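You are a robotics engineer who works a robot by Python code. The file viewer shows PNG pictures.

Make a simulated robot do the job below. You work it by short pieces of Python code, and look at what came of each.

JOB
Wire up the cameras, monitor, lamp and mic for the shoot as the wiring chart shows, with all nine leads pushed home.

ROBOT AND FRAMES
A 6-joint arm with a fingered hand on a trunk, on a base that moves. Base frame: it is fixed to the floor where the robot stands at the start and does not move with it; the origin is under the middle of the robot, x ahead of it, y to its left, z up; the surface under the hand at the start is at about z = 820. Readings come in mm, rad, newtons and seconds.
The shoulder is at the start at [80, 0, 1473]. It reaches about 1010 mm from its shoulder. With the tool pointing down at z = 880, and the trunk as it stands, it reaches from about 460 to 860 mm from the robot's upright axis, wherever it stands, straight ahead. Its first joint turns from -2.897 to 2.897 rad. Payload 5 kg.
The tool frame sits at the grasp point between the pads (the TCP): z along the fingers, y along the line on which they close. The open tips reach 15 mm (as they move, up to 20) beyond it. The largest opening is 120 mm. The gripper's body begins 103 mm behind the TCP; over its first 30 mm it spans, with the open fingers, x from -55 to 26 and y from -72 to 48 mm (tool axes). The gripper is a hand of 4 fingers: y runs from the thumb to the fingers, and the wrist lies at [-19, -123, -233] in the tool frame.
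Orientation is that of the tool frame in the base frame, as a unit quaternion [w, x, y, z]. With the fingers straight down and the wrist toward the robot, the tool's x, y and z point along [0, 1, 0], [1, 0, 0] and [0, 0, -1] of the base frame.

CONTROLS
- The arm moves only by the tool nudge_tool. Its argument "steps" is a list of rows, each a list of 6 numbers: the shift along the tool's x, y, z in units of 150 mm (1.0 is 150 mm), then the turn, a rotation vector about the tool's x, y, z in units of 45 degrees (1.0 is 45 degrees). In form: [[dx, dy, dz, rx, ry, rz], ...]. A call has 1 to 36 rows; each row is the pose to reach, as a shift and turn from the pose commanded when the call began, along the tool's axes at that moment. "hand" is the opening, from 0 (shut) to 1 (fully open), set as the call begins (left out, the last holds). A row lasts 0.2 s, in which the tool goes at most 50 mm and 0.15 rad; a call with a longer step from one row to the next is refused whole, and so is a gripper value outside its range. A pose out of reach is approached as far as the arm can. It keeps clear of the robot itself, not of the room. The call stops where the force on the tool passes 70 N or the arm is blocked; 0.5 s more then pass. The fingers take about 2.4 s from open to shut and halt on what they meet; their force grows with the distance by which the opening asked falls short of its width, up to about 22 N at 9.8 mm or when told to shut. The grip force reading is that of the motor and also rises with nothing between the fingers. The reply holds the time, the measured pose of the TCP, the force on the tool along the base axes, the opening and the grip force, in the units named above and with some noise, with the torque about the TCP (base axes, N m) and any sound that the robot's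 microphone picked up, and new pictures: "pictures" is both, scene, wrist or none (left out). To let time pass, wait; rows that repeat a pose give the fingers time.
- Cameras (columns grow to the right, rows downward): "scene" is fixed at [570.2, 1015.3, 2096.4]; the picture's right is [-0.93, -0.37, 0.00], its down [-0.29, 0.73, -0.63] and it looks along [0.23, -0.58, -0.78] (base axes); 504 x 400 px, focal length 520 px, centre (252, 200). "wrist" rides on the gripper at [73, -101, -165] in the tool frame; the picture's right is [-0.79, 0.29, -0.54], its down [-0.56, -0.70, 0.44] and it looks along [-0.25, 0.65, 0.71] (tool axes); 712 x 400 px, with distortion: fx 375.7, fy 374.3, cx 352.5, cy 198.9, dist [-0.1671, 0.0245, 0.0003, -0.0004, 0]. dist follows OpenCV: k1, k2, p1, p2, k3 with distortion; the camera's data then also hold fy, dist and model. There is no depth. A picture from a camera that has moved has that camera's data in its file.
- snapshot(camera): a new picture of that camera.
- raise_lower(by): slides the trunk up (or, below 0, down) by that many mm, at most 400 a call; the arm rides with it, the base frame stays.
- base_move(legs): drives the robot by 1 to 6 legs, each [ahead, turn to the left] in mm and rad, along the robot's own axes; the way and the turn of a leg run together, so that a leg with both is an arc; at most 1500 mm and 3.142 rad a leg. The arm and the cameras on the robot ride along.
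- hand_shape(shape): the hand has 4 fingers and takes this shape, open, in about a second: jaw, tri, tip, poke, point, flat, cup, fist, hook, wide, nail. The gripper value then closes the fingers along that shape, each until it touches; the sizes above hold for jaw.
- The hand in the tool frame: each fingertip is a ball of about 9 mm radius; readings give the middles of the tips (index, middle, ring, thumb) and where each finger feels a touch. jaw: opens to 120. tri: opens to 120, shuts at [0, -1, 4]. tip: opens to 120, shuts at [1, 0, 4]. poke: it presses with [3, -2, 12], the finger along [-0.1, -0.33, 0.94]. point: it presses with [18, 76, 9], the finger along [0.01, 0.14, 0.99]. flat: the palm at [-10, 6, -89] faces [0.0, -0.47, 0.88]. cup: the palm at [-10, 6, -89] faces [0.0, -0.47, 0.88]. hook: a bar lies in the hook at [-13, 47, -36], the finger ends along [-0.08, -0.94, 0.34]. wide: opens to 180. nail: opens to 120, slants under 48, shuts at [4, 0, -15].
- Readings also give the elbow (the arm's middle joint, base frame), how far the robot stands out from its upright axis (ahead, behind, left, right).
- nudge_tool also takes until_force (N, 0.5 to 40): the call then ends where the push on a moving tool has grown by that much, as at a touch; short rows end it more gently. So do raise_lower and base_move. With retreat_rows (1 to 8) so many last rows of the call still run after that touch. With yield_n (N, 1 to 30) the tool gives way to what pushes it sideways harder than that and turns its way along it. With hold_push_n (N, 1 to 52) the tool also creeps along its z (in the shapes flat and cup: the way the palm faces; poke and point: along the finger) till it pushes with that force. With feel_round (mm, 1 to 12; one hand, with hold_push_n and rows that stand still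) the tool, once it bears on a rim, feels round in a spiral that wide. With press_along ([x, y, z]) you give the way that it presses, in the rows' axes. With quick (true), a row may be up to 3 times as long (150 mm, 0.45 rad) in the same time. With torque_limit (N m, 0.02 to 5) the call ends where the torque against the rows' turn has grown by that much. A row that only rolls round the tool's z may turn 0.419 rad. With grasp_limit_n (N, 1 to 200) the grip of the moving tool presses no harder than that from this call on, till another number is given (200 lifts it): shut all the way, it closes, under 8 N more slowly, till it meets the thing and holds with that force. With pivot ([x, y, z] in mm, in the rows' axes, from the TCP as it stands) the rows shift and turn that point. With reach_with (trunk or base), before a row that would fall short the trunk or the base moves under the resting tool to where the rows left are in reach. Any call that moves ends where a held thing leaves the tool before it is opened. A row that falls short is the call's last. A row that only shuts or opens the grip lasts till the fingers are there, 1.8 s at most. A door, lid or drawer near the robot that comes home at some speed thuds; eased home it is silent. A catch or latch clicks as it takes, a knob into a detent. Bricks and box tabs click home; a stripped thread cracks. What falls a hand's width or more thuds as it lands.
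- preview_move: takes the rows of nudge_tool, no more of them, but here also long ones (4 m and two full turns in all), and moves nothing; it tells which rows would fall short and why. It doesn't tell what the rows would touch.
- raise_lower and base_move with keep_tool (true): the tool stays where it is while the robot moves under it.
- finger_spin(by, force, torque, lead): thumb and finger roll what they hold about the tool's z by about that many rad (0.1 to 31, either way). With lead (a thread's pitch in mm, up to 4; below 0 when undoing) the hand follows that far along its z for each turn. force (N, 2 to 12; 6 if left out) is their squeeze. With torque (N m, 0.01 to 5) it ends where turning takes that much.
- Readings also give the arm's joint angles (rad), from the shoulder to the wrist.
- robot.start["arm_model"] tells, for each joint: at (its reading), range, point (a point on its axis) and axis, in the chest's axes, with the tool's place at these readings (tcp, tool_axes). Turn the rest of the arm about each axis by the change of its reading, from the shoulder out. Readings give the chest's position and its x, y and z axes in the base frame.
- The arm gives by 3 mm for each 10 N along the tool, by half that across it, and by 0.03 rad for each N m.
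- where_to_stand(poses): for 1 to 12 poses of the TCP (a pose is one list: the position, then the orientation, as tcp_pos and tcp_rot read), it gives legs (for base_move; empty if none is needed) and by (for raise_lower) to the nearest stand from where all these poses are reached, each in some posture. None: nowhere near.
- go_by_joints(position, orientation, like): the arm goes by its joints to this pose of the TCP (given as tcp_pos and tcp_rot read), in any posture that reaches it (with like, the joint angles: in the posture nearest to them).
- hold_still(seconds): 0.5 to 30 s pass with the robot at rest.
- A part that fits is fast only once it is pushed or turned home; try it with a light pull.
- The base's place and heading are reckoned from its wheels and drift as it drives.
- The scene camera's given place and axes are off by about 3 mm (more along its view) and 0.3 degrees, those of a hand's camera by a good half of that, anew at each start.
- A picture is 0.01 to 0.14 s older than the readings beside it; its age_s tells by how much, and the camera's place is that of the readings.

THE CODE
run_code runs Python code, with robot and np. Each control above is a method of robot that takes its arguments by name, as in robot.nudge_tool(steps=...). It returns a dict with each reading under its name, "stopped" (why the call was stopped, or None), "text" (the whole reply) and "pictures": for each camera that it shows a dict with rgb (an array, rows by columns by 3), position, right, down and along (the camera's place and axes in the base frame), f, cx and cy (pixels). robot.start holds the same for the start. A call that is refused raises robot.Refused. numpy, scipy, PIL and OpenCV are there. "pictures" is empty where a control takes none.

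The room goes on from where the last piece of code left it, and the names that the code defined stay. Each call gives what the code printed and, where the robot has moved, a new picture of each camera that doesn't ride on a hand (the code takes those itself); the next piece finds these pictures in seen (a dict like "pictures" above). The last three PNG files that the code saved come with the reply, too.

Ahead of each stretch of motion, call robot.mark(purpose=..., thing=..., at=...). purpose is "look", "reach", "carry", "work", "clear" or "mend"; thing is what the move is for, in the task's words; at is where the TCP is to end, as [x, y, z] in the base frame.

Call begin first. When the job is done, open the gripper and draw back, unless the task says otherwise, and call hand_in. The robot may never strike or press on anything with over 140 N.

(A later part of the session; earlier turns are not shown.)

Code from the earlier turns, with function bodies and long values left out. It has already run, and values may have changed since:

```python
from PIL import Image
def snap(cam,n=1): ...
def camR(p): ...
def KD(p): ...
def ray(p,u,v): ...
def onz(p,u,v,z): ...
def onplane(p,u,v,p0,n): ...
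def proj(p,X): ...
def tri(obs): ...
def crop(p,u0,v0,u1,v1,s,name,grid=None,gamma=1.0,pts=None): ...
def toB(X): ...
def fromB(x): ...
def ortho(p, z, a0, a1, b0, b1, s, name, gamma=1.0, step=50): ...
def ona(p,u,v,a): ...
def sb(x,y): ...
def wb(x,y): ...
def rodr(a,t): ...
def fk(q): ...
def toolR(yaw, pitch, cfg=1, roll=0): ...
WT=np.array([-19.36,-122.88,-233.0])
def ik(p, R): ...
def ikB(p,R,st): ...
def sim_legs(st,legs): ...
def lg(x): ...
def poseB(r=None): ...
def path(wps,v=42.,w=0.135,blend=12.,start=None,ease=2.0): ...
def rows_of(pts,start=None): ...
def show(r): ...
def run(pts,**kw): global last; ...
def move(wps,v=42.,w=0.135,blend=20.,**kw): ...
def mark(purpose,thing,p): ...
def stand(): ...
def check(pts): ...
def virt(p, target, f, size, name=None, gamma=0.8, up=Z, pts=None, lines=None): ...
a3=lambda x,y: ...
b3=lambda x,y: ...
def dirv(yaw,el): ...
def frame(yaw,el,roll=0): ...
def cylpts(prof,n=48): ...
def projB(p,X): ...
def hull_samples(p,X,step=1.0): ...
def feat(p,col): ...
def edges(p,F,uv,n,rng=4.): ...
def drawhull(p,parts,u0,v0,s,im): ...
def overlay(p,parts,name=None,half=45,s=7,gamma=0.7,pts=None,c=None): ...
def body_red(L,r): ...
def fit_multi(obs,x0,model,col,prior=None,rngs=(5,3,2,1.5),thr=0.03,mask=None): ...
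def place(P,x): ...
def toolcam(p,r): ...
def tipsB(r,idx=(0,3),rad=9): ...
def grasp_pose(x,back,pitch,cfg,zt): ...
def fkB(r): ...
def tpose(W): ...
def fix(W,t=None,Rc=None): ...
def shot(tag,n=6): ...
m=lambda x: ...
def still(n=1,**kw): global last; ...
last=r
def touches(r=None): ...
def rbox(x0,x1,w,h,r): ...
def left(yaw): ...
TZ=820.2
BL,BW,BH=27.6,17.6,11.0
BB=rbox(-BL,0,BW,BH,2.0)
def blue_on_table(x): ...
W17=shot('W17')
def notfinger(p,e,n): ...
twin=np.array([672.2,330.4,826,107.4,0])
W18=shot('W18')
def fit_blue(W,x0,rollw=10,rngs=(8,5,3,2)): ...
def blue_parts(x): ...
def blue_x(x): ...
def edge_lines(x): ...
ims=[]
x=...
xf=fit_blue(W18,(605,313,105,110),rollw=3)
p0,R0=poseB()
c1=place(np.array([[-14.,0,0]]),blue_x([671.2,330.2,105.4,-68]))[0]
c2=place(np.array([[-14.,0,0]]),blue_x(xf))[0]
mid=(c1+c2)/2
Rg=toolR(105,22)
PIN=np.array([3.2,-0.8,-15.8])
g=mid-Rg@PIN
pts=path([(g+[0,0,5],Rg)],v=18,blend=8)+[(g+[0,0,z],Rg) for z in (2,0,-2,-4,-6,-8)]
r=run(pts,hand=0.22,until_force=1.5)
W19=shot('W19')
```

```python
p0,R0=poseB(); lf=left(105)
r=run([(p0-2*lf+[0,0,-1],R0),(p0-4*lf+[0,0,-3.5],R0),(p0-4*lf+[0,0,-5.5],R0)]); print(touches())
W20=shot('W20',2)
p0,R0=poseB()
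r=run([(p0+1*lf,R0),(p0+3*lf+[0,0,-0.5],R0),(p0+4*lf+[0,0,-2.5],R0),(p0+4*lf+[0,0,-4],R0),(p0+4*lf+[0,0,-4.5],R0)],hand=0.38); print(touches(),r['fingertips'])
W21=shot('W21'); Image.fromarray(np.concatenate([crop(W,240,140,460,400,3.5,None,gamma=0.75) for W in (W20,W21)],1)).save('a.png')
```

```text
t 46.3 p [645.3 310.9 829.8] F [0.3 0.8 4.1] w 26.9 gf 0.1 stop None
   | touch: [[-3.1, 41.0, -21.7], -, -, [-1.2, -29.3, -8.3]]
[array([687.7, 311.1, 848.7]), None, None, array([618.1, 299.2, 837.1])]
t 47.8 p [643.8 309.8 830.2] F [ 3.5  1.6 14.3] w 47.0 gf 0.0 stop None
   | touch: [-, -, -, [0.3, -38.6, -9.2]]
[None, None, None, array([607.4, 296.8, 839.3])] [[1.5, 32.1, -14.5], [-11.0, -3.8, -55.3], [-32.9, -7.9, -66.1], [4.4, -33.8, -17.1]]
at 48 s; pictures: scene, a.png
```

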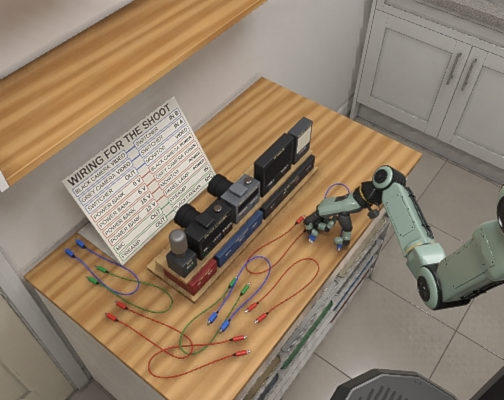

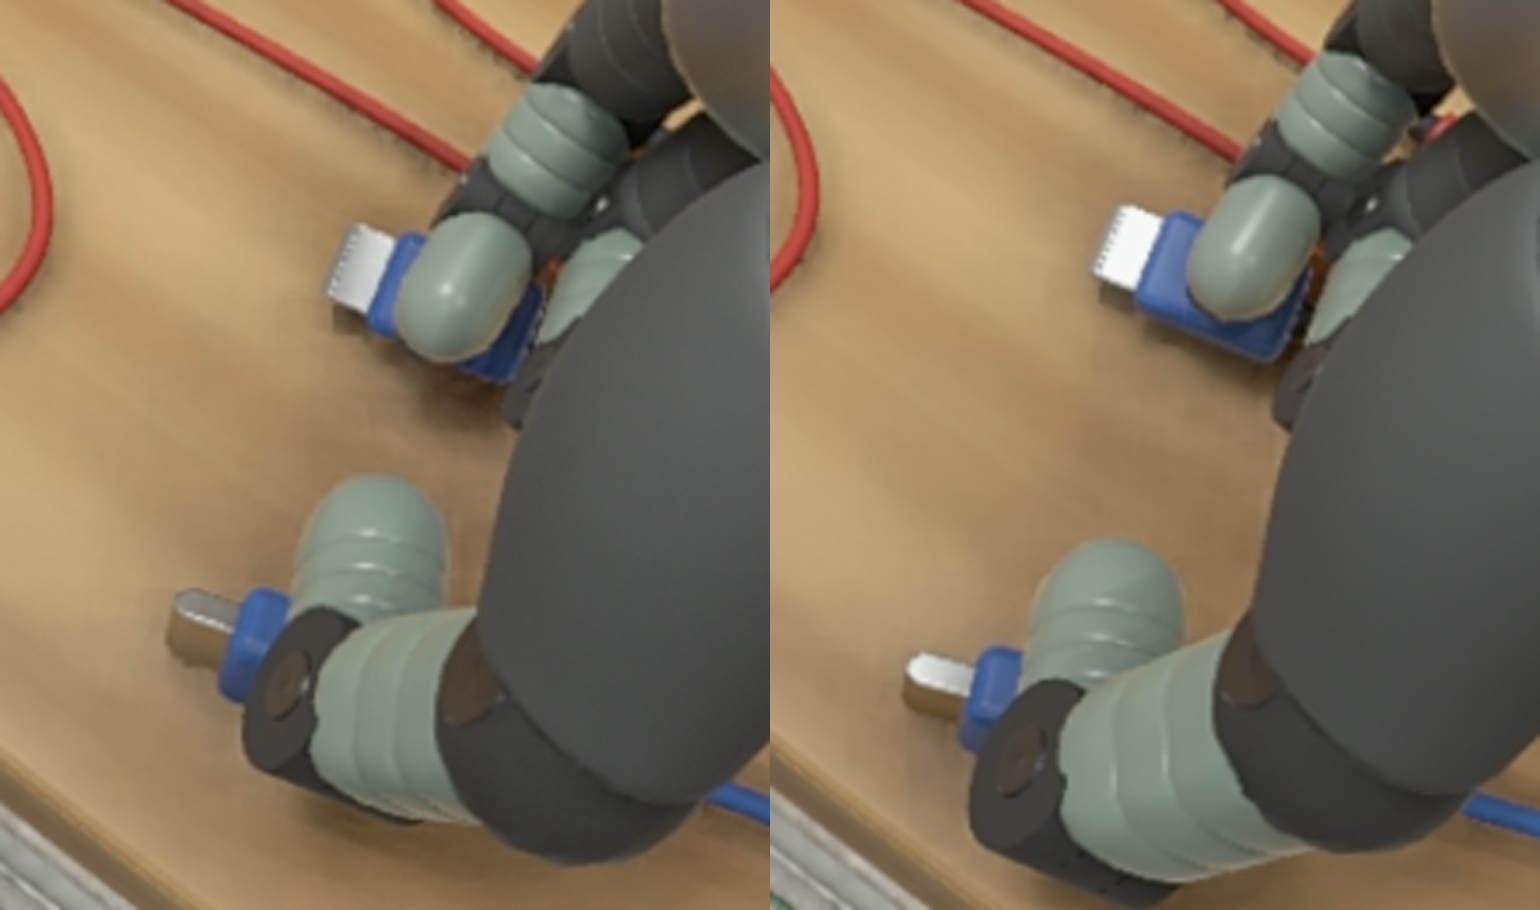

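```python
p0,R0=poseB()
r=run([(p0+4*lf+[0,0,1.5],R0),(p0+9*lf+[0,0,1.5],R0),(p0+13*lf+[0,0,0.5],R0),(p0+15*lf+[0,0,-0.5],R0),(p0+15*lf+[0,0,-0.5],R0)]); print(touches())
W22=shot('W22',2)
p0,R0=poseB()
twin=np.array([677,331.5,826,105,0]); g,Rg=grasp_pose(twin,18,22,1,TZ+11)
mark('reach','blue lead, first plug',g)
r=move([(p0+[0,0,13],R0),(g+[-6,0,22],Rg)],v=20,w=0.1,blend=8,hand=0.27)
W23=shot('W23'); Image.fromarray(np.concatenate([crop(W,240,140,460,400,3.5,None,gamma=0.75) for W in (W22,W23)],1)).save('a.png')
```

```text
t 49.3 p [630.6 305.8 830.7] F [ 6.6  3.5 15.6] w 47.7 gf 0.0 stop None
   | touch: [[-2.0, 49.8, -15.0], -, -, [-0.5, -34.7, -8.9]]
[array([680.7, 311.6, 843.6]), None, None, array([598.1, 293.3, 839. ])]
t 50.7 p [672.9 318.2 832.4] F [-0.8  0.3  0.1] w 32.2 gf 0.0 stop None
at 51 s; pictures: scene, a.png
```

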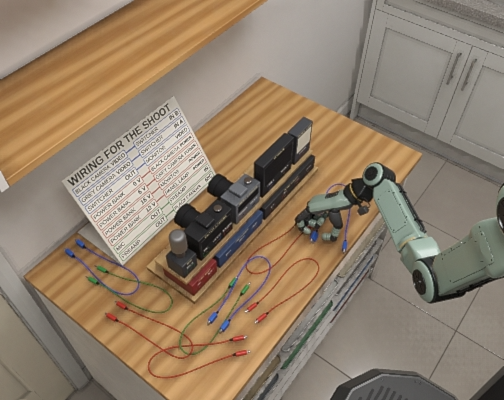

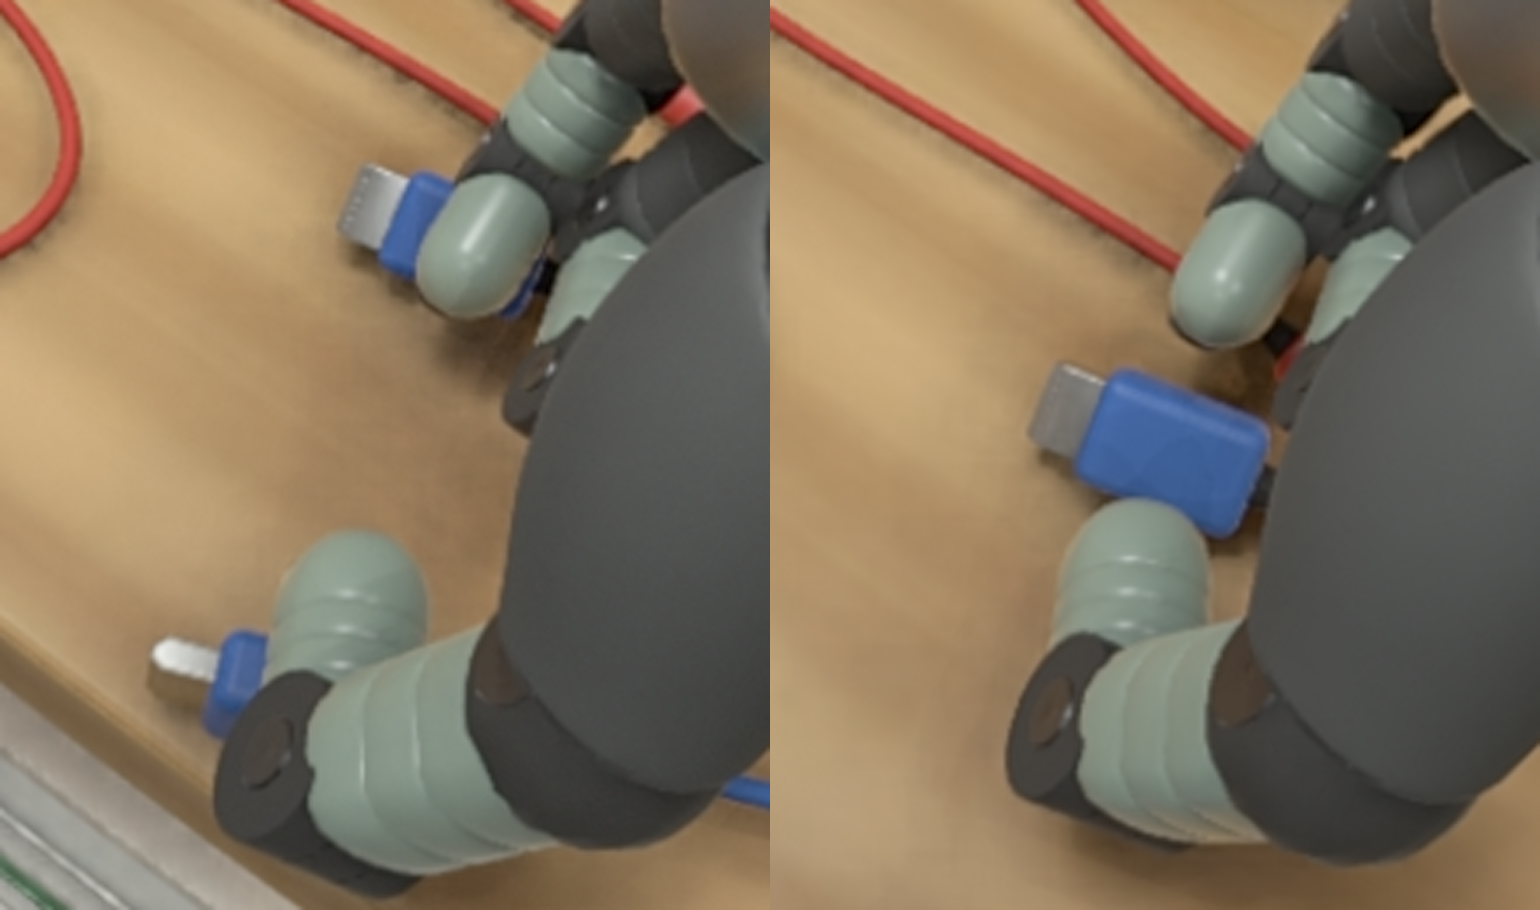

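```python
def multi_roll(W,x0,rolls,name='a.png'):
    row=[];xs=[]
    for ro in rolls:
        x=fit_blue(W,tuple(x0)+(ro,),rollw=0.1); X=blue_x(x); xs.append(X)
        row.append(virt(W,place(np.array([[-9.,0,0]]),X)[0],1900,(520,420),lines=edge_lines(X)+[place(np.array([[0,6.5,2.2],[8,6.5,2.2],[8,-6.5,2.2],[0,-6.5,2.2]]),X)])['rgb'])
    Image.fromarray(np.concatenate(row,1)).save(name); return xs
xs=multi_roll(W23,(675,331,105),(0,-15,-30))
S=snap('scene',8); crop(S,280,170,380,270,8,'b.png',gamma=0.8)
crop(W23,0,0,712,400,2,'c.png',gamma=0.75);
```

```text
[677.349 330.443 106.69   -0.003] 0.46 93
[676.143 330.401 106.839 -14.995] 0.5 93
[675.705 330.446 107.949 -30.   ] 0.38 85
at 51 s; pictures: a.png, b.png, c.png
```

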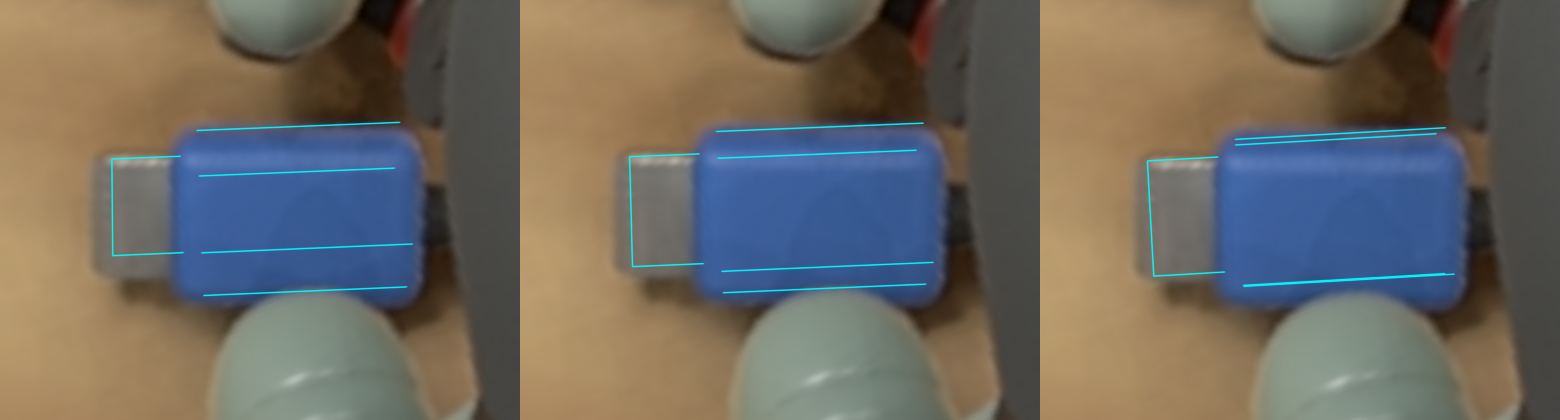

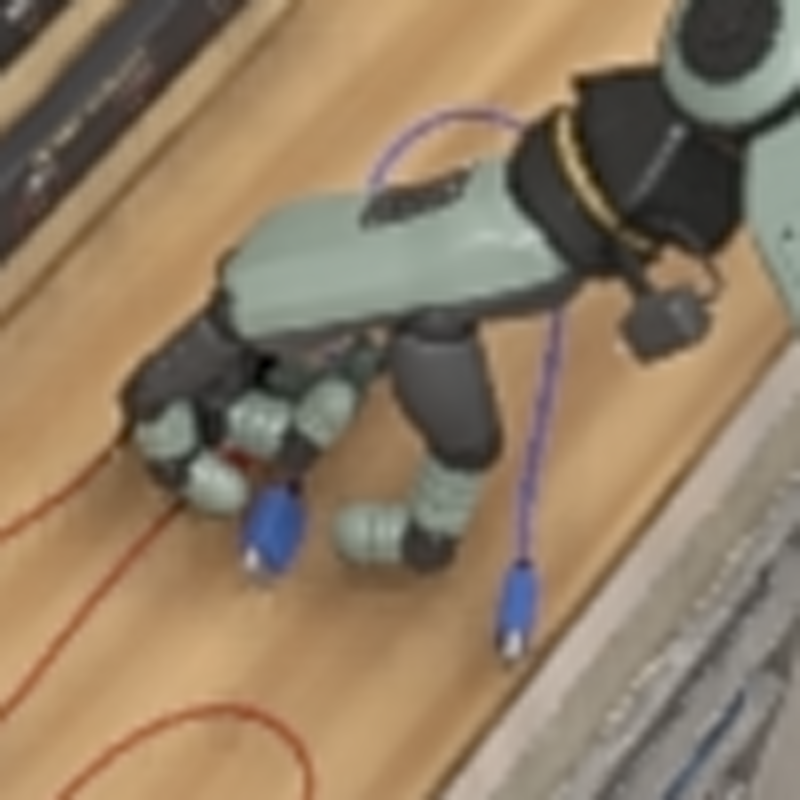

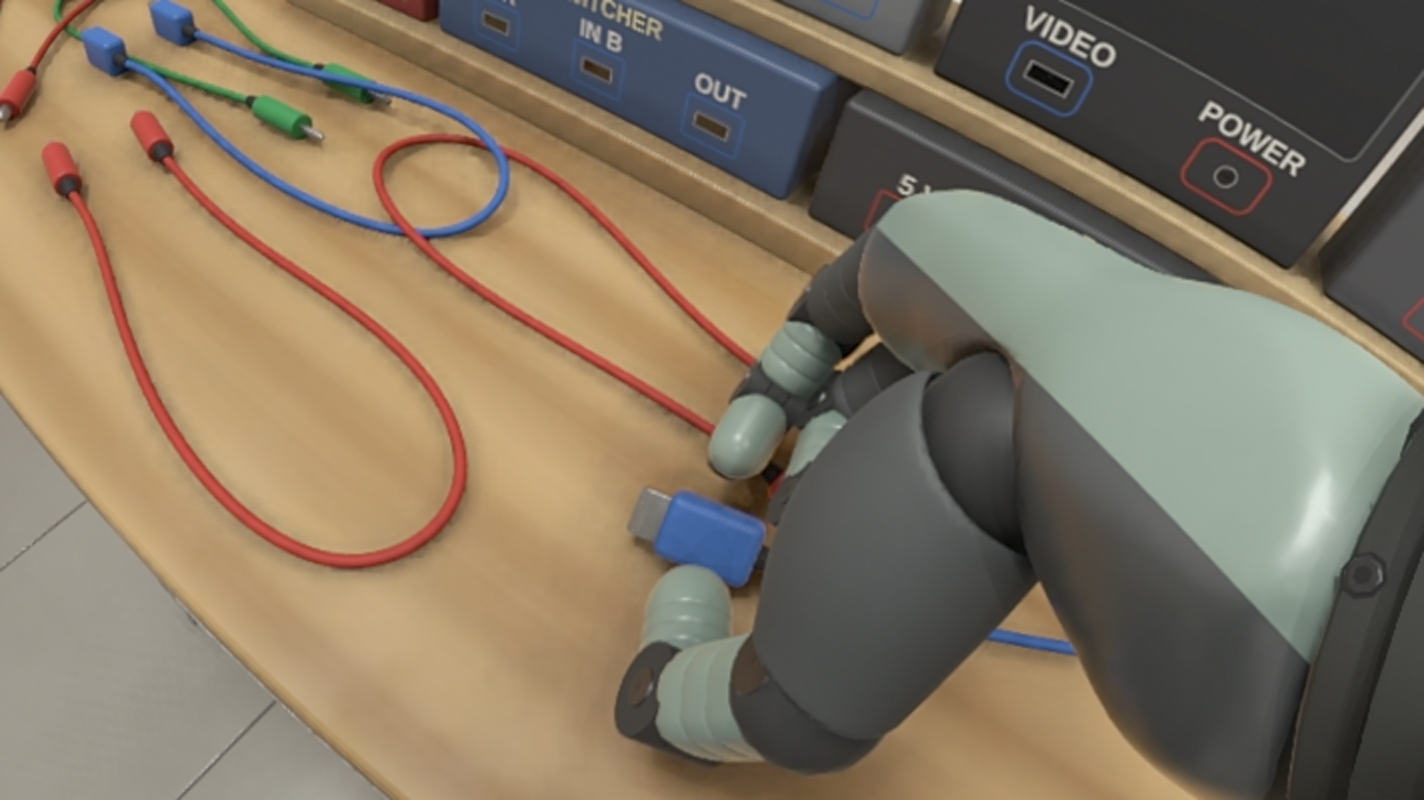

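```python
def fit_blue_free(obs,x0,roll=None,dims=False,prior=None,rngs=(6,4,3,2)):
    def mod(x): return place(rbox(-x[6],0,x[7],x[8],2.0) if dims else BB,x[:6])
    def pr(x):
        r=[(x[5]-x0[5])/(roll or 20),x[4]/5]
        if dims: r+=[(x[6]-28)/2,(x[7]-19)/2,(x[8]-11)/1]
        return np.r_[r,prior(x) if prior else []]
    x,e,D=fit_multi(obs,x0,mod,'blue',rngs=rngs,thr=0.04,mask=notfinger,prior=pr); print(x,round(e,2),[len(d[1]) for d in D]); return x
x=fit_blue_free([W23],[675,330.4,830.5,106,0,-40],roll=0.1,prior=lambda x:[(x[2]-830.5)/0.3])
x=fit_blue_free([W23],[675,330.4,830.5,106,0,-40],roll=0.1)
tw=np.array([674.8,330.3,830,106.5,0])
c=tw[:3]-18*dirv(tw[3],0); lf=left(tw[3])
Rg=toolR(tw[3],22,1,-12); PIN=np.array([2.6,-0.9,-16.1]); THB=np.array([3,-27.2,-17.8])
g=c-Rg@PIN; g[2]=TZ+10.5-(Rg@THB)[2]; print(g)
pts=path([(g+[0,0,5],Rg)],v=12,w=0.08,blend=8)+[(g+[0,0,z],Rg) for z in (2,0,-2,-4)]
r=run(pts,until_force=2.0); print(touches())
W24=shot('W24',2)
r=still(1,hand=0.0,grasp_limit_n=3); print(touches(),r['fingertips'])
W25=shot('W25',2); Image.fromarray(np.concatenate([crop(W,280,180,420,340,5,None,gamma=0.75) for W in (W24,W25)],1)).save('a.png')
```

```text
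[671.718 329.584 834.34  101.968  -8.114 -40.009] 0.47 [99]
[667.833 328.606 840.915  97.866 -12.428 -40.004] 0.34 [104]
[682.898 317.702 819.113]
t 52.8 p [680.1 316.8 820.9] F [ 1.2 -0.5  1.2] w 32.2 gf 0.1 stop stopped in row 6: the force on the tool changed by as much as was asked; the commanded pose now lies on the row's line, as far along as the tool got
   | touch: [-, -, -, [-4.6, -53.1, -12.7]]
   | stopped in row 6: the force on the tool changed by as much as was asked; the commanded pose now lies on the row's line, as far along as the tool got
[None, None, None, array([630.8, 293. , 819.5])]
t 54.3 p [680.1 316.8 821.1] F [0.6 0.3 1.6] w 15.1 gf 3.5 stop None
   | mean force: [-0.2, -0.16, 1.08]
   | touch: [[4.5, 8.2, -12.8], -, -, [3.6, -13.5, -9.1]]
[array([685.2, 317.6, 836.1]), None, None, array([665.5, 312.5, 827.8])] [[5.5, 14.7, -14.9], [-10.8, -5.2, -61.3], [-33.2, -8.1, -69.9], [2.8, -19.7, -17.4]]
at 54 s; pictures: scene, a.png
```

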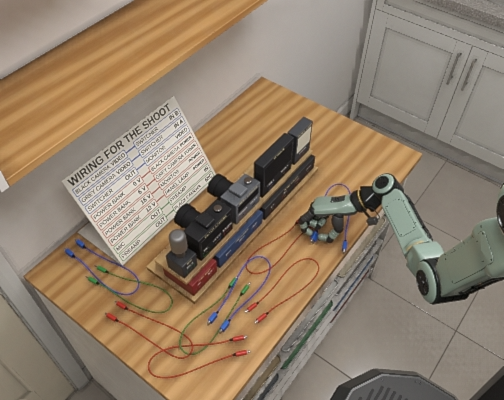

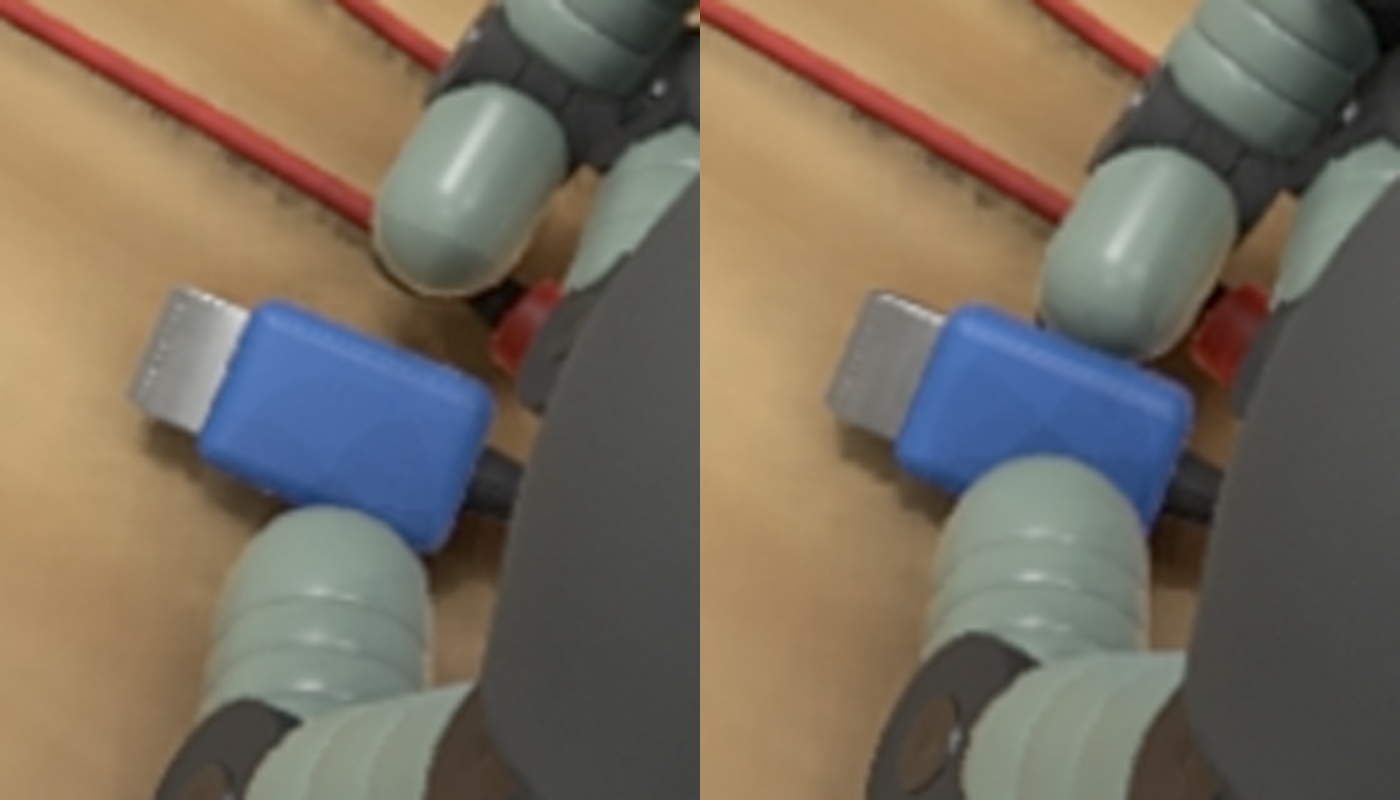

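```python
p0,R0=poseB(); THB=np.array([2.8,-19.7,-17.4]); piv=p0+R0@THB; print(piv)
pts=[]
for k,ro in enumerate((-9,-6,-3,0,0,0)):
    R=toolR(tw[3],22,1,ro); q_=piv+lf*min(4,k+1)*0.8+np.array([0,0,-0.5*(k+1)])
    pts.append((q_-R@THB,R))
r=run(pts,until_force=3.0); print(touches(),r['fingertips'])
W26=shot('W26',3); crop(W26,280,180,420,340,6,'a.png',gamma=0.75);
```

```text
[659.221 306.637 833.629]
t 55.4 p [679.8 317.2 820.1] F [-0.  -0.2  1.7] w 14.7 gf 2.9 stop stopped in row 3: the force on the tool changed by as much as was asked; the commanded pose now lies on the row's line, as far along as the tool got
   | touch: [[4.4, 9.0, -12.4], -, -, [3.4, -13.1, -7.5]]
   | stopped in row 3: the force on the tool changed by as much as was asked; the commanded pose now lies on the row's line, as far along as the tool got
[array([686.8, 318.7, 834.4]), None, None, array([666.2, 313.5, 826.4])] [[5.5, 14.7, -14.9], [-11.3, -3.9, -63.0], [-32.8, -7.1, -72.2], [2.8, -19.7, -17.4]]
at 55 s; pictures: scene, a.png
```

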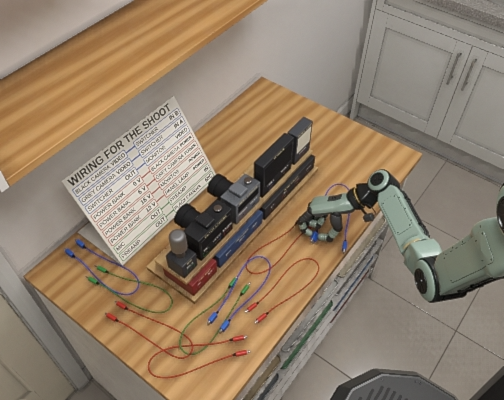

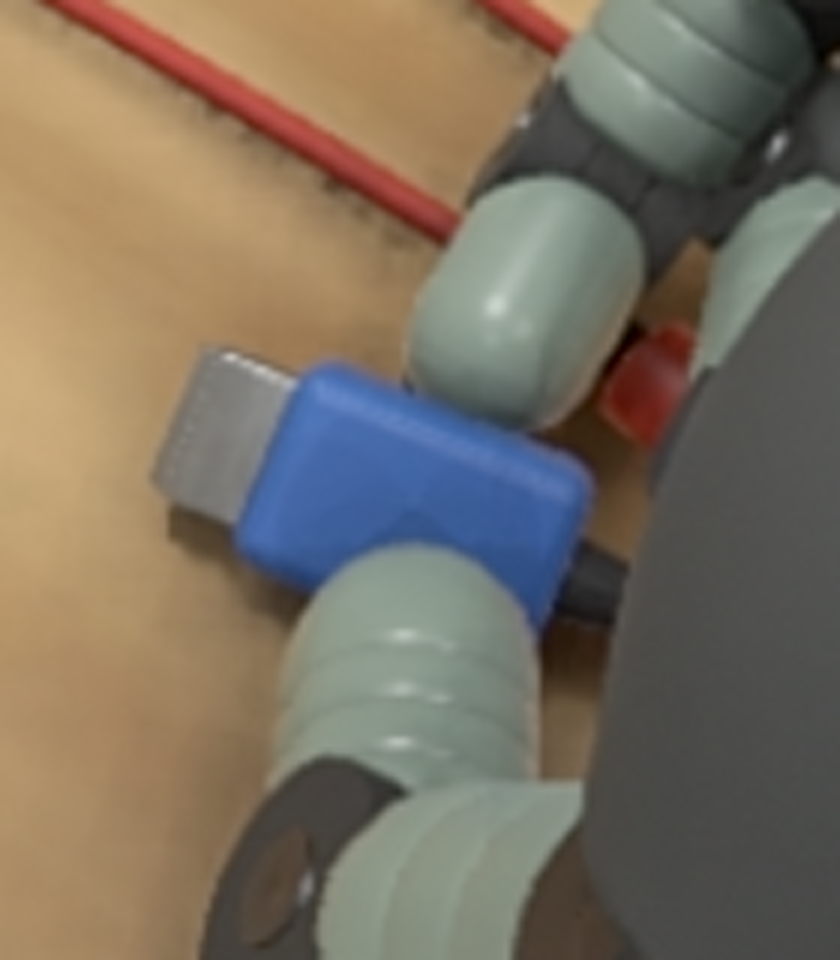

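```python
def rpy(R):
    # yaw, pitch, roll of a +x hold
    y=R[:,1]; roll=-np.degrees(np.arcsin(y[2])); yaw=np.degrees(np.arctan2(y[1],y[0]))+90
    R1=toolR(yaw,0,1,roll); M=R1.T@R; return np.array([yaw,np.degrees(np.arctan2(M[0,2],M[0,0])),roll])
p0,R0=poseB(); piv=p0+R0@THB; print(piv,rpy(R0))
pts=[]
for k,ro in enumerate((-6,-3.5,-1,1,2)):
    R=toolR(tw[3],22,1,ro); q_=piv+lf*min(4,k+1)*0.5+np.array([0,0,-0.2*(k+1)])
    pts.append((q_-R@THB,R))
r=run(pts,until_force=8.0); print(touches(),r['fingertips'],r.get('touch'),rpy(poseB()[1]))
W27=shot('W27',3); crop(W27,280,180,420,340,6,'a.png',gamma=0.75);
```

```text
[659.969 307.217 834.41 ] [106.516  21.843  -7.931]
t 56.7 p [676.6 315.  818.4] F [1.7 0.9 4.3] w 15.1 gf 2.9 stop None
   | touch: [[3.3, 8.2, -12.6], -, -, [3.1, -13.2, -8.6]]
[array([685.3, 315.9, 831.1]), None, None, array([664.3, 311. , 827.9])] [[5.5, 14.7, -14.9], [-11.3, -3.9, -63.0], [-32.8, -7.1, -72.2], [2.8, -19.7, -17.4]] [[3.3, 8.2, -12.6], None, None, [3.1, -13.2, -8.6]] [106.53   21.933   1.562]
at 57 s; pictures: scene, a.png
```

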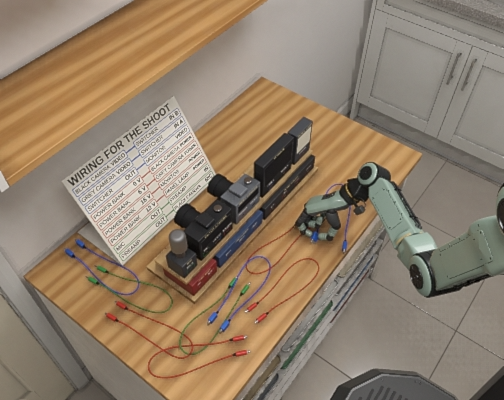

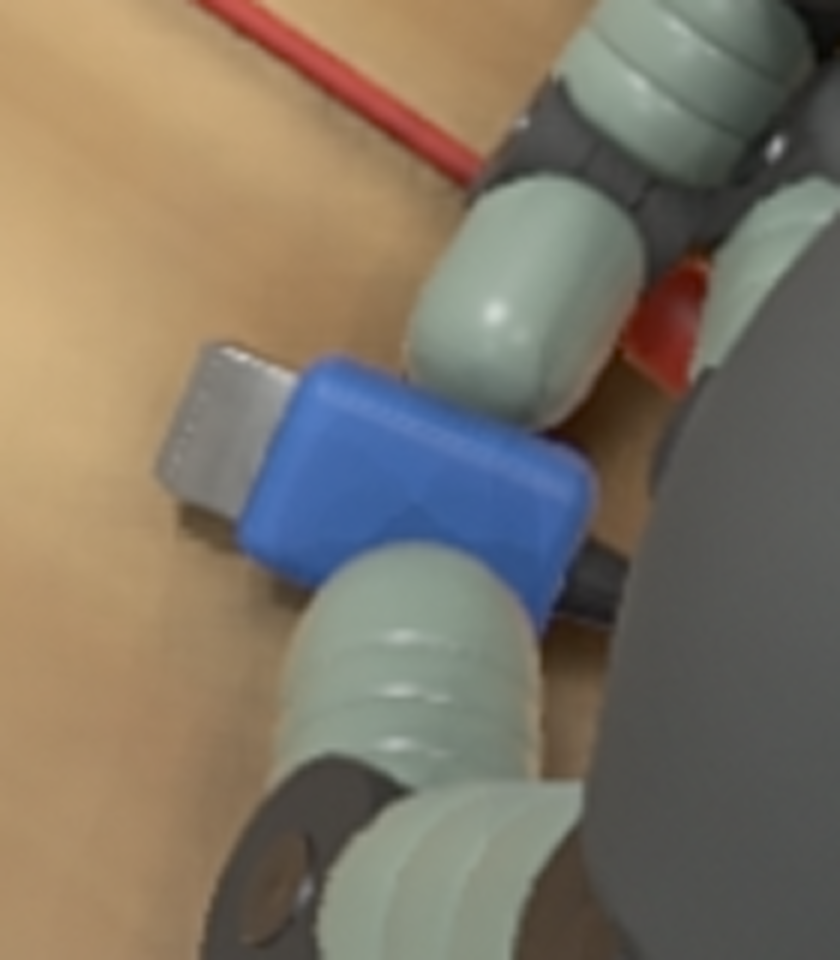

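```python
p0,R0=poseB()
pts=[(p0-lf*0.5*k+[0,0,-1.3*k],R0) for k in range(1,6)]
r=run(pts,until_force=10.0); print(touches(),r['fingertips'],r.get('touch'),rpy(poseB()[1]))
W28=shot('W28',3); crop(W28,280,180,420,340,6,'a.png',gamma=0.75);
```

```text
t 58.7 p [679.6 314.7 815.1] F [0.5 0.9 2.4] w 9.5 gf 3.1 stop stopped in row 5: the force on the tool changed by as much as was asked; the commanded pose now lies on the row's line, as far along as the tool got
   | touch: [[-4.0, 33.5, -16.1], [-19.0, 21.2, -28.9], -, [3.2, -8.2, -15.7]]
   | stopped in row 5: the force on the tool changed by as much as was asked; the commanded pose now lies on the row's line, as far along as the tool got
[array([714.6, 315.2, 828.2]), array([708.3, 293.8, 834.8]), None, array([672.7, 309.8, 831. ])] [[6.3, 11.0, -15.1], [-11.6, -5.0, -63.1], [-32.8, -7.1, -72.2], [3.8, -17.4, -17.0]] [[-4.0, 33.5, -16.1], [-19.0, 21.2, -28.9], None, [3.2, -8.2, -15.7]] [106.707  21.371   0.791]
at 59 s; pictures: scene, a.png
```

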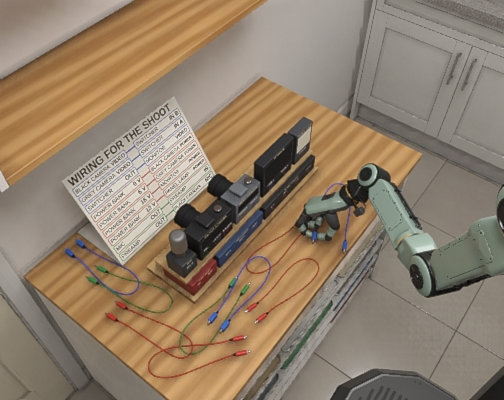

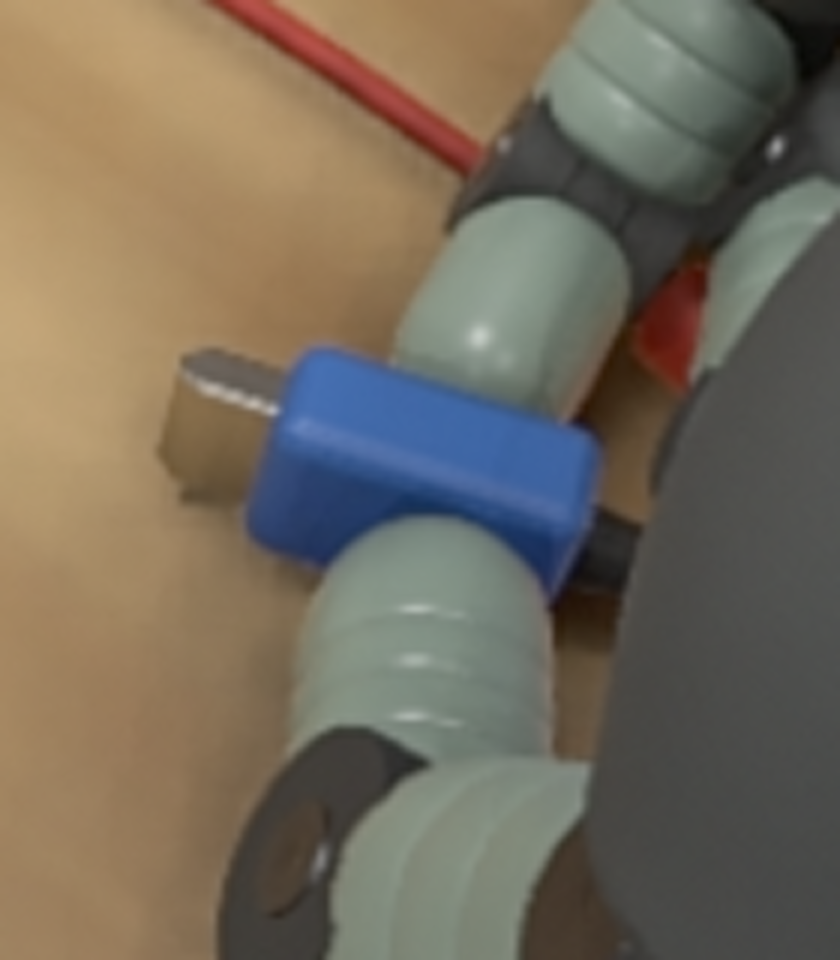

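```python
print('edge',[toB(onz(W17,u/2,v/2,TZ)).round(1) for u,v in [(200,183),(500,437),(700,555)]])
PIN=np.array([4.5,-2.0,-16.0])
def at(c,R): return (np.array(c,float)-R@PIN,R)
p0,R0=poseB(); c0=p0+R0@PIN; print(c0)
mark('work','blue lead: turn it over flat',(675,355,900))
r=run([(p0+[0,0,2],R0),(p0+[0,0,4],R0)],hand=0.0,grasp_limit_n=14); print(r['fingertips'],r.get('touch'))
wps=[at(c0+[0,0,35],R0),at((675,345,890),toolR(60,22,1,20)),at((675,355,905),toolR(40,22,1,60)),at((675,355,910),toolR(35,22,1,105))]
pts=path(wps,v=30,w=0.12,blend=15); check(pts)
r=run(pts); print(r['fingertips'],r.get('touch'))
W29=shot('W29',3); crop(W29,0,0,712,400,2,'a.png',gamma=0.75)
S=snap('scene',8); crop(S,260,150,400,290,7,'b.png',gamma=0.8);
```

```text
edge [array([578.2, 543.5, 820.2]), array([563.5, 360.2, 820.2]), array([568.3, 286. , 820.2])]
[678.377 312.616 831.666]
t 59.6 p [679.3 315.2 817.9] F [ 0.2 -0.3 -0.5] w 6.9 gf 6.7 stop None
   | touch: [[4.7, 4.2, -14.7], -, -, [2.8, -7.9, -15.3]]
[[4.2, 9.8, -15.2], [-11.3, -3.3, -68.5], [-33.1, -5.5, -75.3], [2.4, -16.7, -16.9]] [[4.7, 4.2, -14.7], None, None, [2.8, -7.9, -15.3]]
n 24 qmin [ 0.54  0.06  0.64  0.3  -2.   -0.88] qmax [ 0.71  0.63  1.74  0.71 -1.44  0.76] nan 3 maxstep 0.22
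t 64.7 p [664.5 370.4 910.5] F [ 0.4 -0.6 -0.2] w 3.7 gf 5.6 stop None
   | touch: [[3.3, 3.6, -14.3], -, -, [3.4, -8.1, -14.3]]
   | out of reach, approached as far as the arm can: row 23 (row 23: the arm is stretched; short by 3.0 mm and 0.122 rad)
[[6.2, 10.1, -14.1], [-11.3, -2.6, -69.9], [-32.1, -3.7, -77.9], [2.0, -16.0, -16.0]] [[3.3, 3.6, -14.3], None, None, [3.4, -8.1, -14.3]]
at 67 s; pictures: scene, a.png, b.png
```

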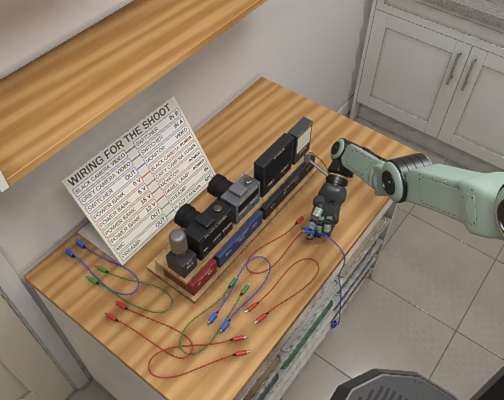

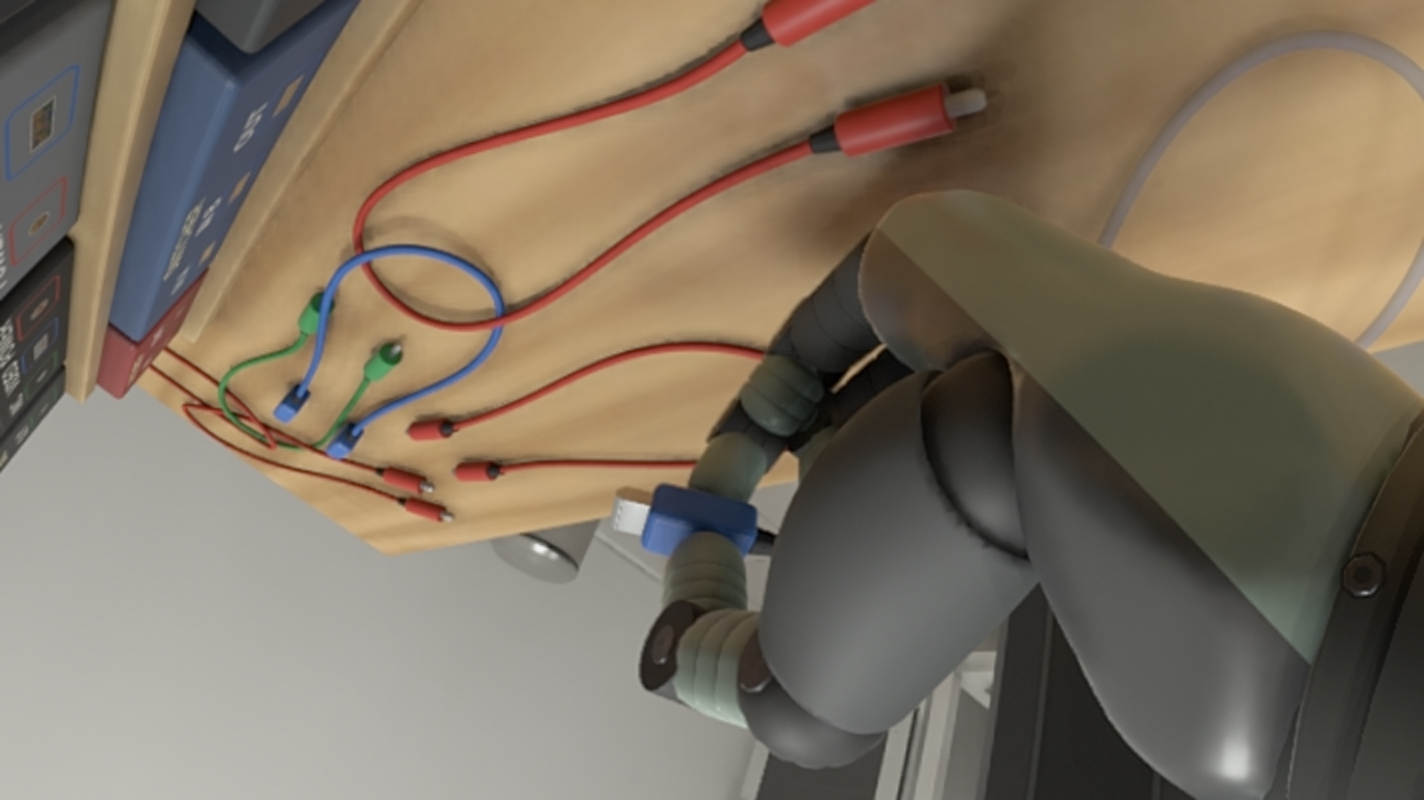

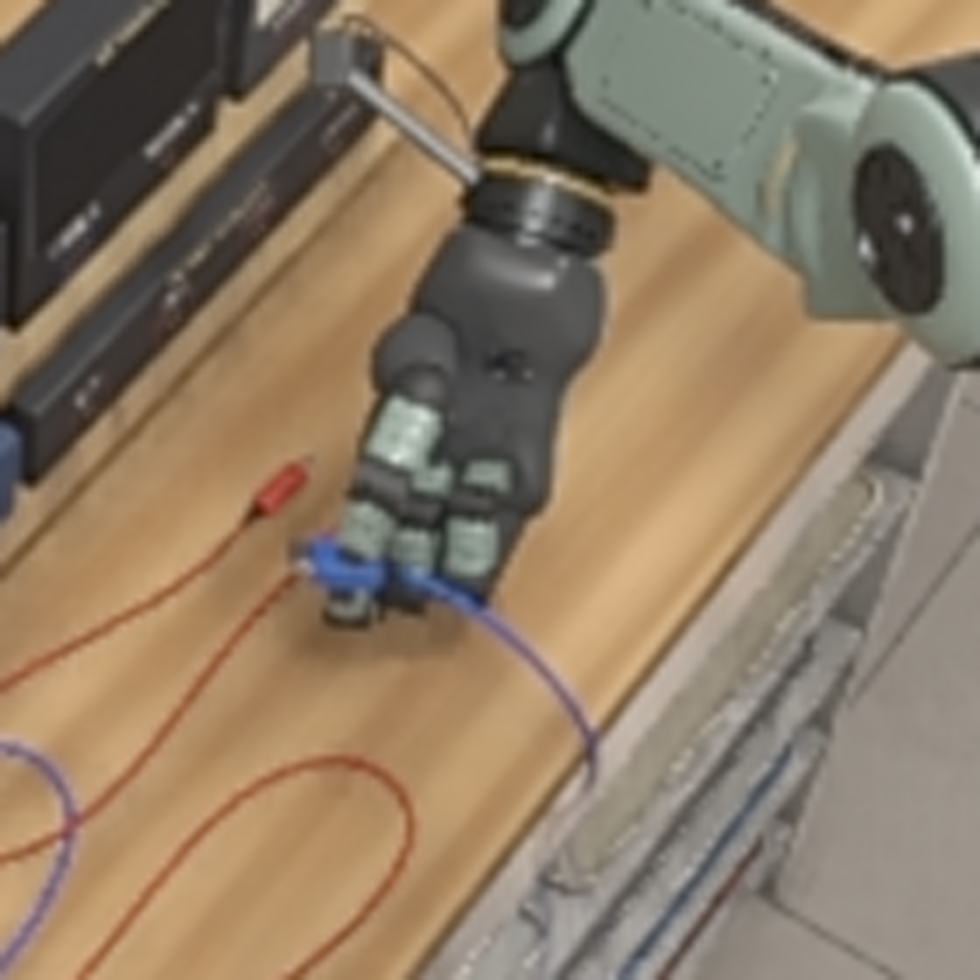

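```python
def toolRe(yaw,pitch,roll=0,el=0,cfg=1):
    return rodr(left(yaw),-np.radians(el))@toolR(yaw,pitch,cfg,roll)
print(rpy(poseB()[1]),last['joint angles'],stand())
for z in (1100,1330):
  for yaw in (0,30):
    for el in (30,50,70):
        for ro in (0,45,80):
            p_,R_=at((620,280,z),toolRe(yaw,22,ro,el)); s_=ikB(p_,R_,stand())
            print(z,yaw,el,ro,s_[0].round(2) if s_ else None,(p_+R_@WT).round())
S=snap('scene',8); crop(S,290,210,390,350,8,'b.png',gamma=0.8);
```

```text
[ 214.924 -159.184   83.614] [0.665, 0.768, 0.0, 0.302, 0.607, -1.915, 0.672] (np.float64(150.64054029733492), np.float64(467.9862365699733), np.float64(2.471970711991065), np.float64(1473.3))
1100 0 30 0 [ 0.38 -0.33  2.44 -0.41 -1.12  1.54] [ 434.  401. 1215.]
1100 0 30 45 [ 0.95 -0.06  2.28  0.7  -1.68  1.17] [ 420.  230. 1240.]
1100 0 30 80 [ 1.06  0.15  1.85  1.18 -1.96  1.22] [ 454.  112. 1180.]
1100 0 50 0 [ 0.43 -0.47  2.3  -0.52 -0.59  1.89] [ 406.  401. 1144.]
1100 0 50 45 [ 1.05 -0.2   2.17  1.02 -1.34  0.87] [ 384.  230. 1163.]
1100 0 50 80 [ 1.09  0.09  1.73  1.38 -1.8   0.9 ] [ 437.  112. 1119.]
1100 0 70 0 [ 0.43 -0.48  2.09 -1.54 -0.26  3.12] [ 404.  401. 1069.]
1100 0 70 45 [ 1.07 -0.24  1.95  1.46 -1.14  0.45] [ 377.  230. 1079.]
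1100 0 70 80 [ 1.08  0.09  1.54  1.62 -1.71  0.54] [ 441.  112. 1055.]
1100 30 30 0 [ 0.86 -0.25  2.37  0.54 -1.2   0.61] [ 399.  292. 1215.]
1100 30 30 45 [ 0.99  0.18  1.99  0.94 -1.98  0.81] [ 472.  136. 1240.]
1100 30 30 80 [ 0.95  0.41  1.46  1.17 -2.28  0.92] [ 561.   51. 1180.]
1100 30 50 0 [ 0.97 -0.33  2.21  0.99 -0.96  0.42] [ 374.  278. 1144.]
1100 30 50 45 [ 1.08  0.11  1.85  1.23 -1.79  0.63] [ 441.  118. 1163.]
1100 30 50 80 [ 0.98  0.39  1.32  1.38 -2.17  0.69] [ 545.   43. 1119.]
1100 30 70 0 [ 0.98 -0.34  2.    1.53 -0.82  0.12] [ 372.  277. 1069.]
1100 30 70 45 [ 1.09  0.08  1.63  1.54 -1.68  0.41] [ 434.  115. 1079.]
1100 30 70 80 [ 0.97  0.4   1.1   1.57 -2.13  0.41] [ 549.   45. 1055.]
1330 0 30 0 [ 0.38  0.35  2.79 -0.43 -2.09  1.13] [ 434.  401. 1445.]
1330 0 30 45 [ 0.95  0.51  2.52  0.96 -2.25  1.81] [ 420.  230. 1470.]
1330 0 30 80 [ 1.06  0.49  2.15  1.51 -2.11  1.93] [ 454.  112. 1410.]
1330 0 50 0 [ 0.43  0.    2.8  -0.28 -1.5   1.47] [ 406.  401. 1374.]
1330 0 50 45 [ 1.05  0.24  2.55  1.01 -1.79  1.56] [ 384.  230. 1393.]
1330 0 50 80 [ 1.09  0.35  2.13  1.56 -1.87  1.57] [ 437.  112. 1349.]
1330 0 70 0 [ 0.43 -0.26  2.68 -0.35 -0.85  1.82] [ 404.  401. 1299.]
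1330 0 70 45 [ 1.07  0.01  2.46  1.19 -1.34  1.23] [ 377.  230. 1309.]
1330 0 70 80 [ 1.08  0.25  2.05  1.69 -1.66  1.2 ] [ 441.  112. 1285.]
1330 30 30 0 [ 0.86  0.37  2.7   0.56 -2.03  1.09] [ 399.  292. 1445.]
1330 30 30 45 [ 0.99  0.61  2.2   1.31 -2.27  1.49] [ 472.  136. 1470.]
1330 30 30 80 [ 0.95  0.67  1.76  1.7  -2.35  1.68] [ 561.   51. 1410.]
1330 30 50 0 [ 0.97  0.1   2.66  0.76 -1.55  1.11] [ 374.  278. 1374.]
1330 30 50 45 [ 1.08  0.43  2.18  1.44 -1.95  1.31] [ 441.  118. 1393.]
1330 30 50 80 [ 0.98  0.57  1.73  1.79 -2.16  1.41] [ 545.   43. 1349.]
1330 30 70 0 [ 0.98 -0.11  2.55  0.97 -1.09  1.03] [ 372.  277. 1299.]
1330 30 70 45 [ 1.09  0.27  2.1   1.61 -1.67  1.07] [ 434.  115. 1309.]
1330 30 70 80 [ 0.97  0.49  1.65  1.93 -2.01  1.13] [ 549.   45. 1285.]
at 70 s; pictures: b.png
```

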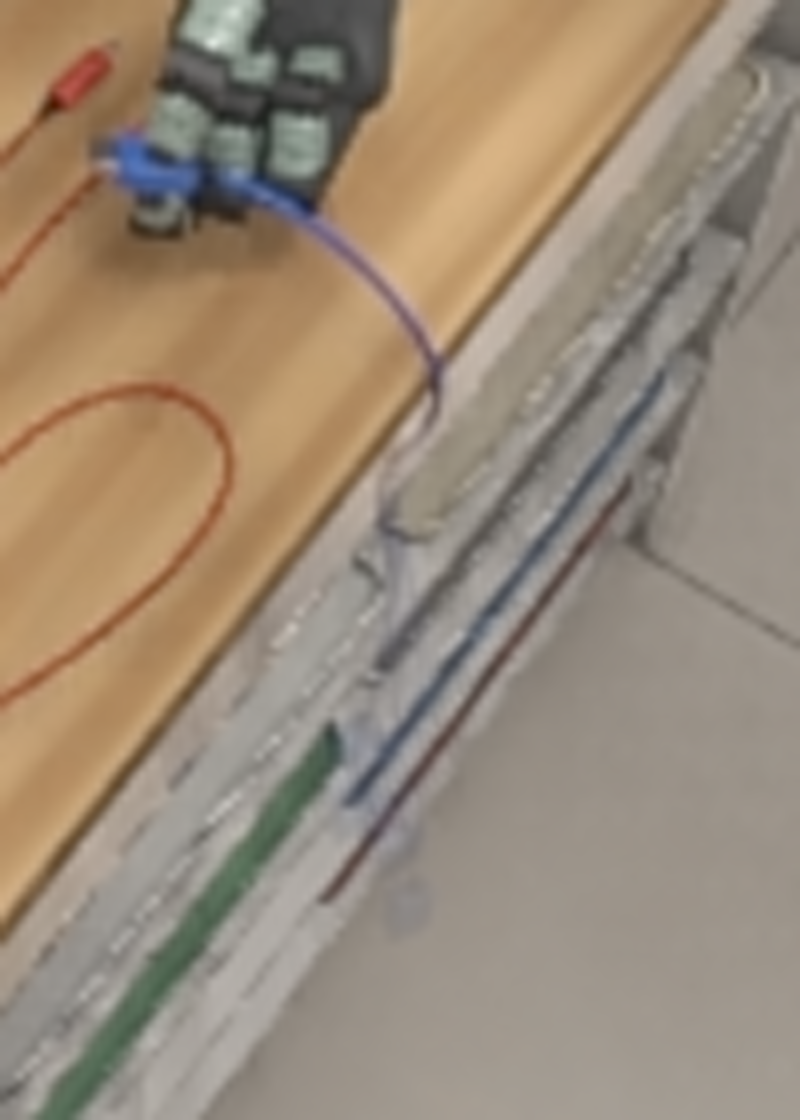

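```python
p0,R0=poseB(); c0=p0+R0@PIN
mark('mend','blue lead: lift it back over the bench',(700,360,1350))
wps=[at((655,335,950),toolRe(30,22,85,8)),at((615,300,1080),toolRe(15,22,65,40)),at((600,290,1220),toolRe(3,22,52,65)),at((600,295,1365),toolRe(0,22,48,72))]
pts=path(wps,v=28,w=0.10,blend=25); check(pts)
print(robot.preview_move(steps=rows_of(pts))['text'])
r=run(pts,grasp_limit_n=200); print(r['fingertips'],r.get('touch'))
W30=shot('W30',1); crop(W30,0,0,712,400,1.5,'a.png',gamma=0.75)
S=snap('scene',1); crop(S,250,100,504,400,4,'b.png',gamma=0.8);
```

```text
n 25 qmin [ 0.67 -0.09  0.44  0.63 -2.1   0.71] qmax [ 1.14  0.71  2.53  1.35 -1.39  1.32] nan 0 maxstep 0.25
would fall short: row 2, 3, 4, 5, 6, 7, 8, 9, 10, 11, 12, 13, 14, 15, 16, 17, 18, 19, 20, 21, 22, 23, 24, 25 (row 2: joint 5 at its end (1 is at the shoulder); short by 4.0 mm and 0.017 rad; another posture of the arm reaches the last pose; with reach_with the robot looks for a place from which the rows are in reach)
fingertips at the last pose, as now bent (base frame): [[665.0, 113.0, 1363.0], [610.0, 102.0, 1341.0], [604.0, 105.0, 1319.0], [650.0, 134.0, 1366.0]]
t 71.4 p [661.9 366.7 917. ] F [-1.  -0.3  0.8] w 3.5 gf 10.6 stop None
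   | touch: [[2.6, 3.7, -11.2], -, -, [1.8, -8.2, -12.2]]
   | out of reach, approached as far as the arm can: row 2 (row 2: joint 5 at its end (1 is at the shoulder); short by 4.0 mm and 0.017 rad)
[[4.4, 10.3, -13.7], [-11.3, -2.6, -69.9], [-32.1, -3.7, -77.9], [1.7, -15.6, -16.0]] [[2.6, 3.7, -11.2], None, None, [1.8, -8.2, -12.2]]
at 72 s; pictures: scene, a.png, b.png
```

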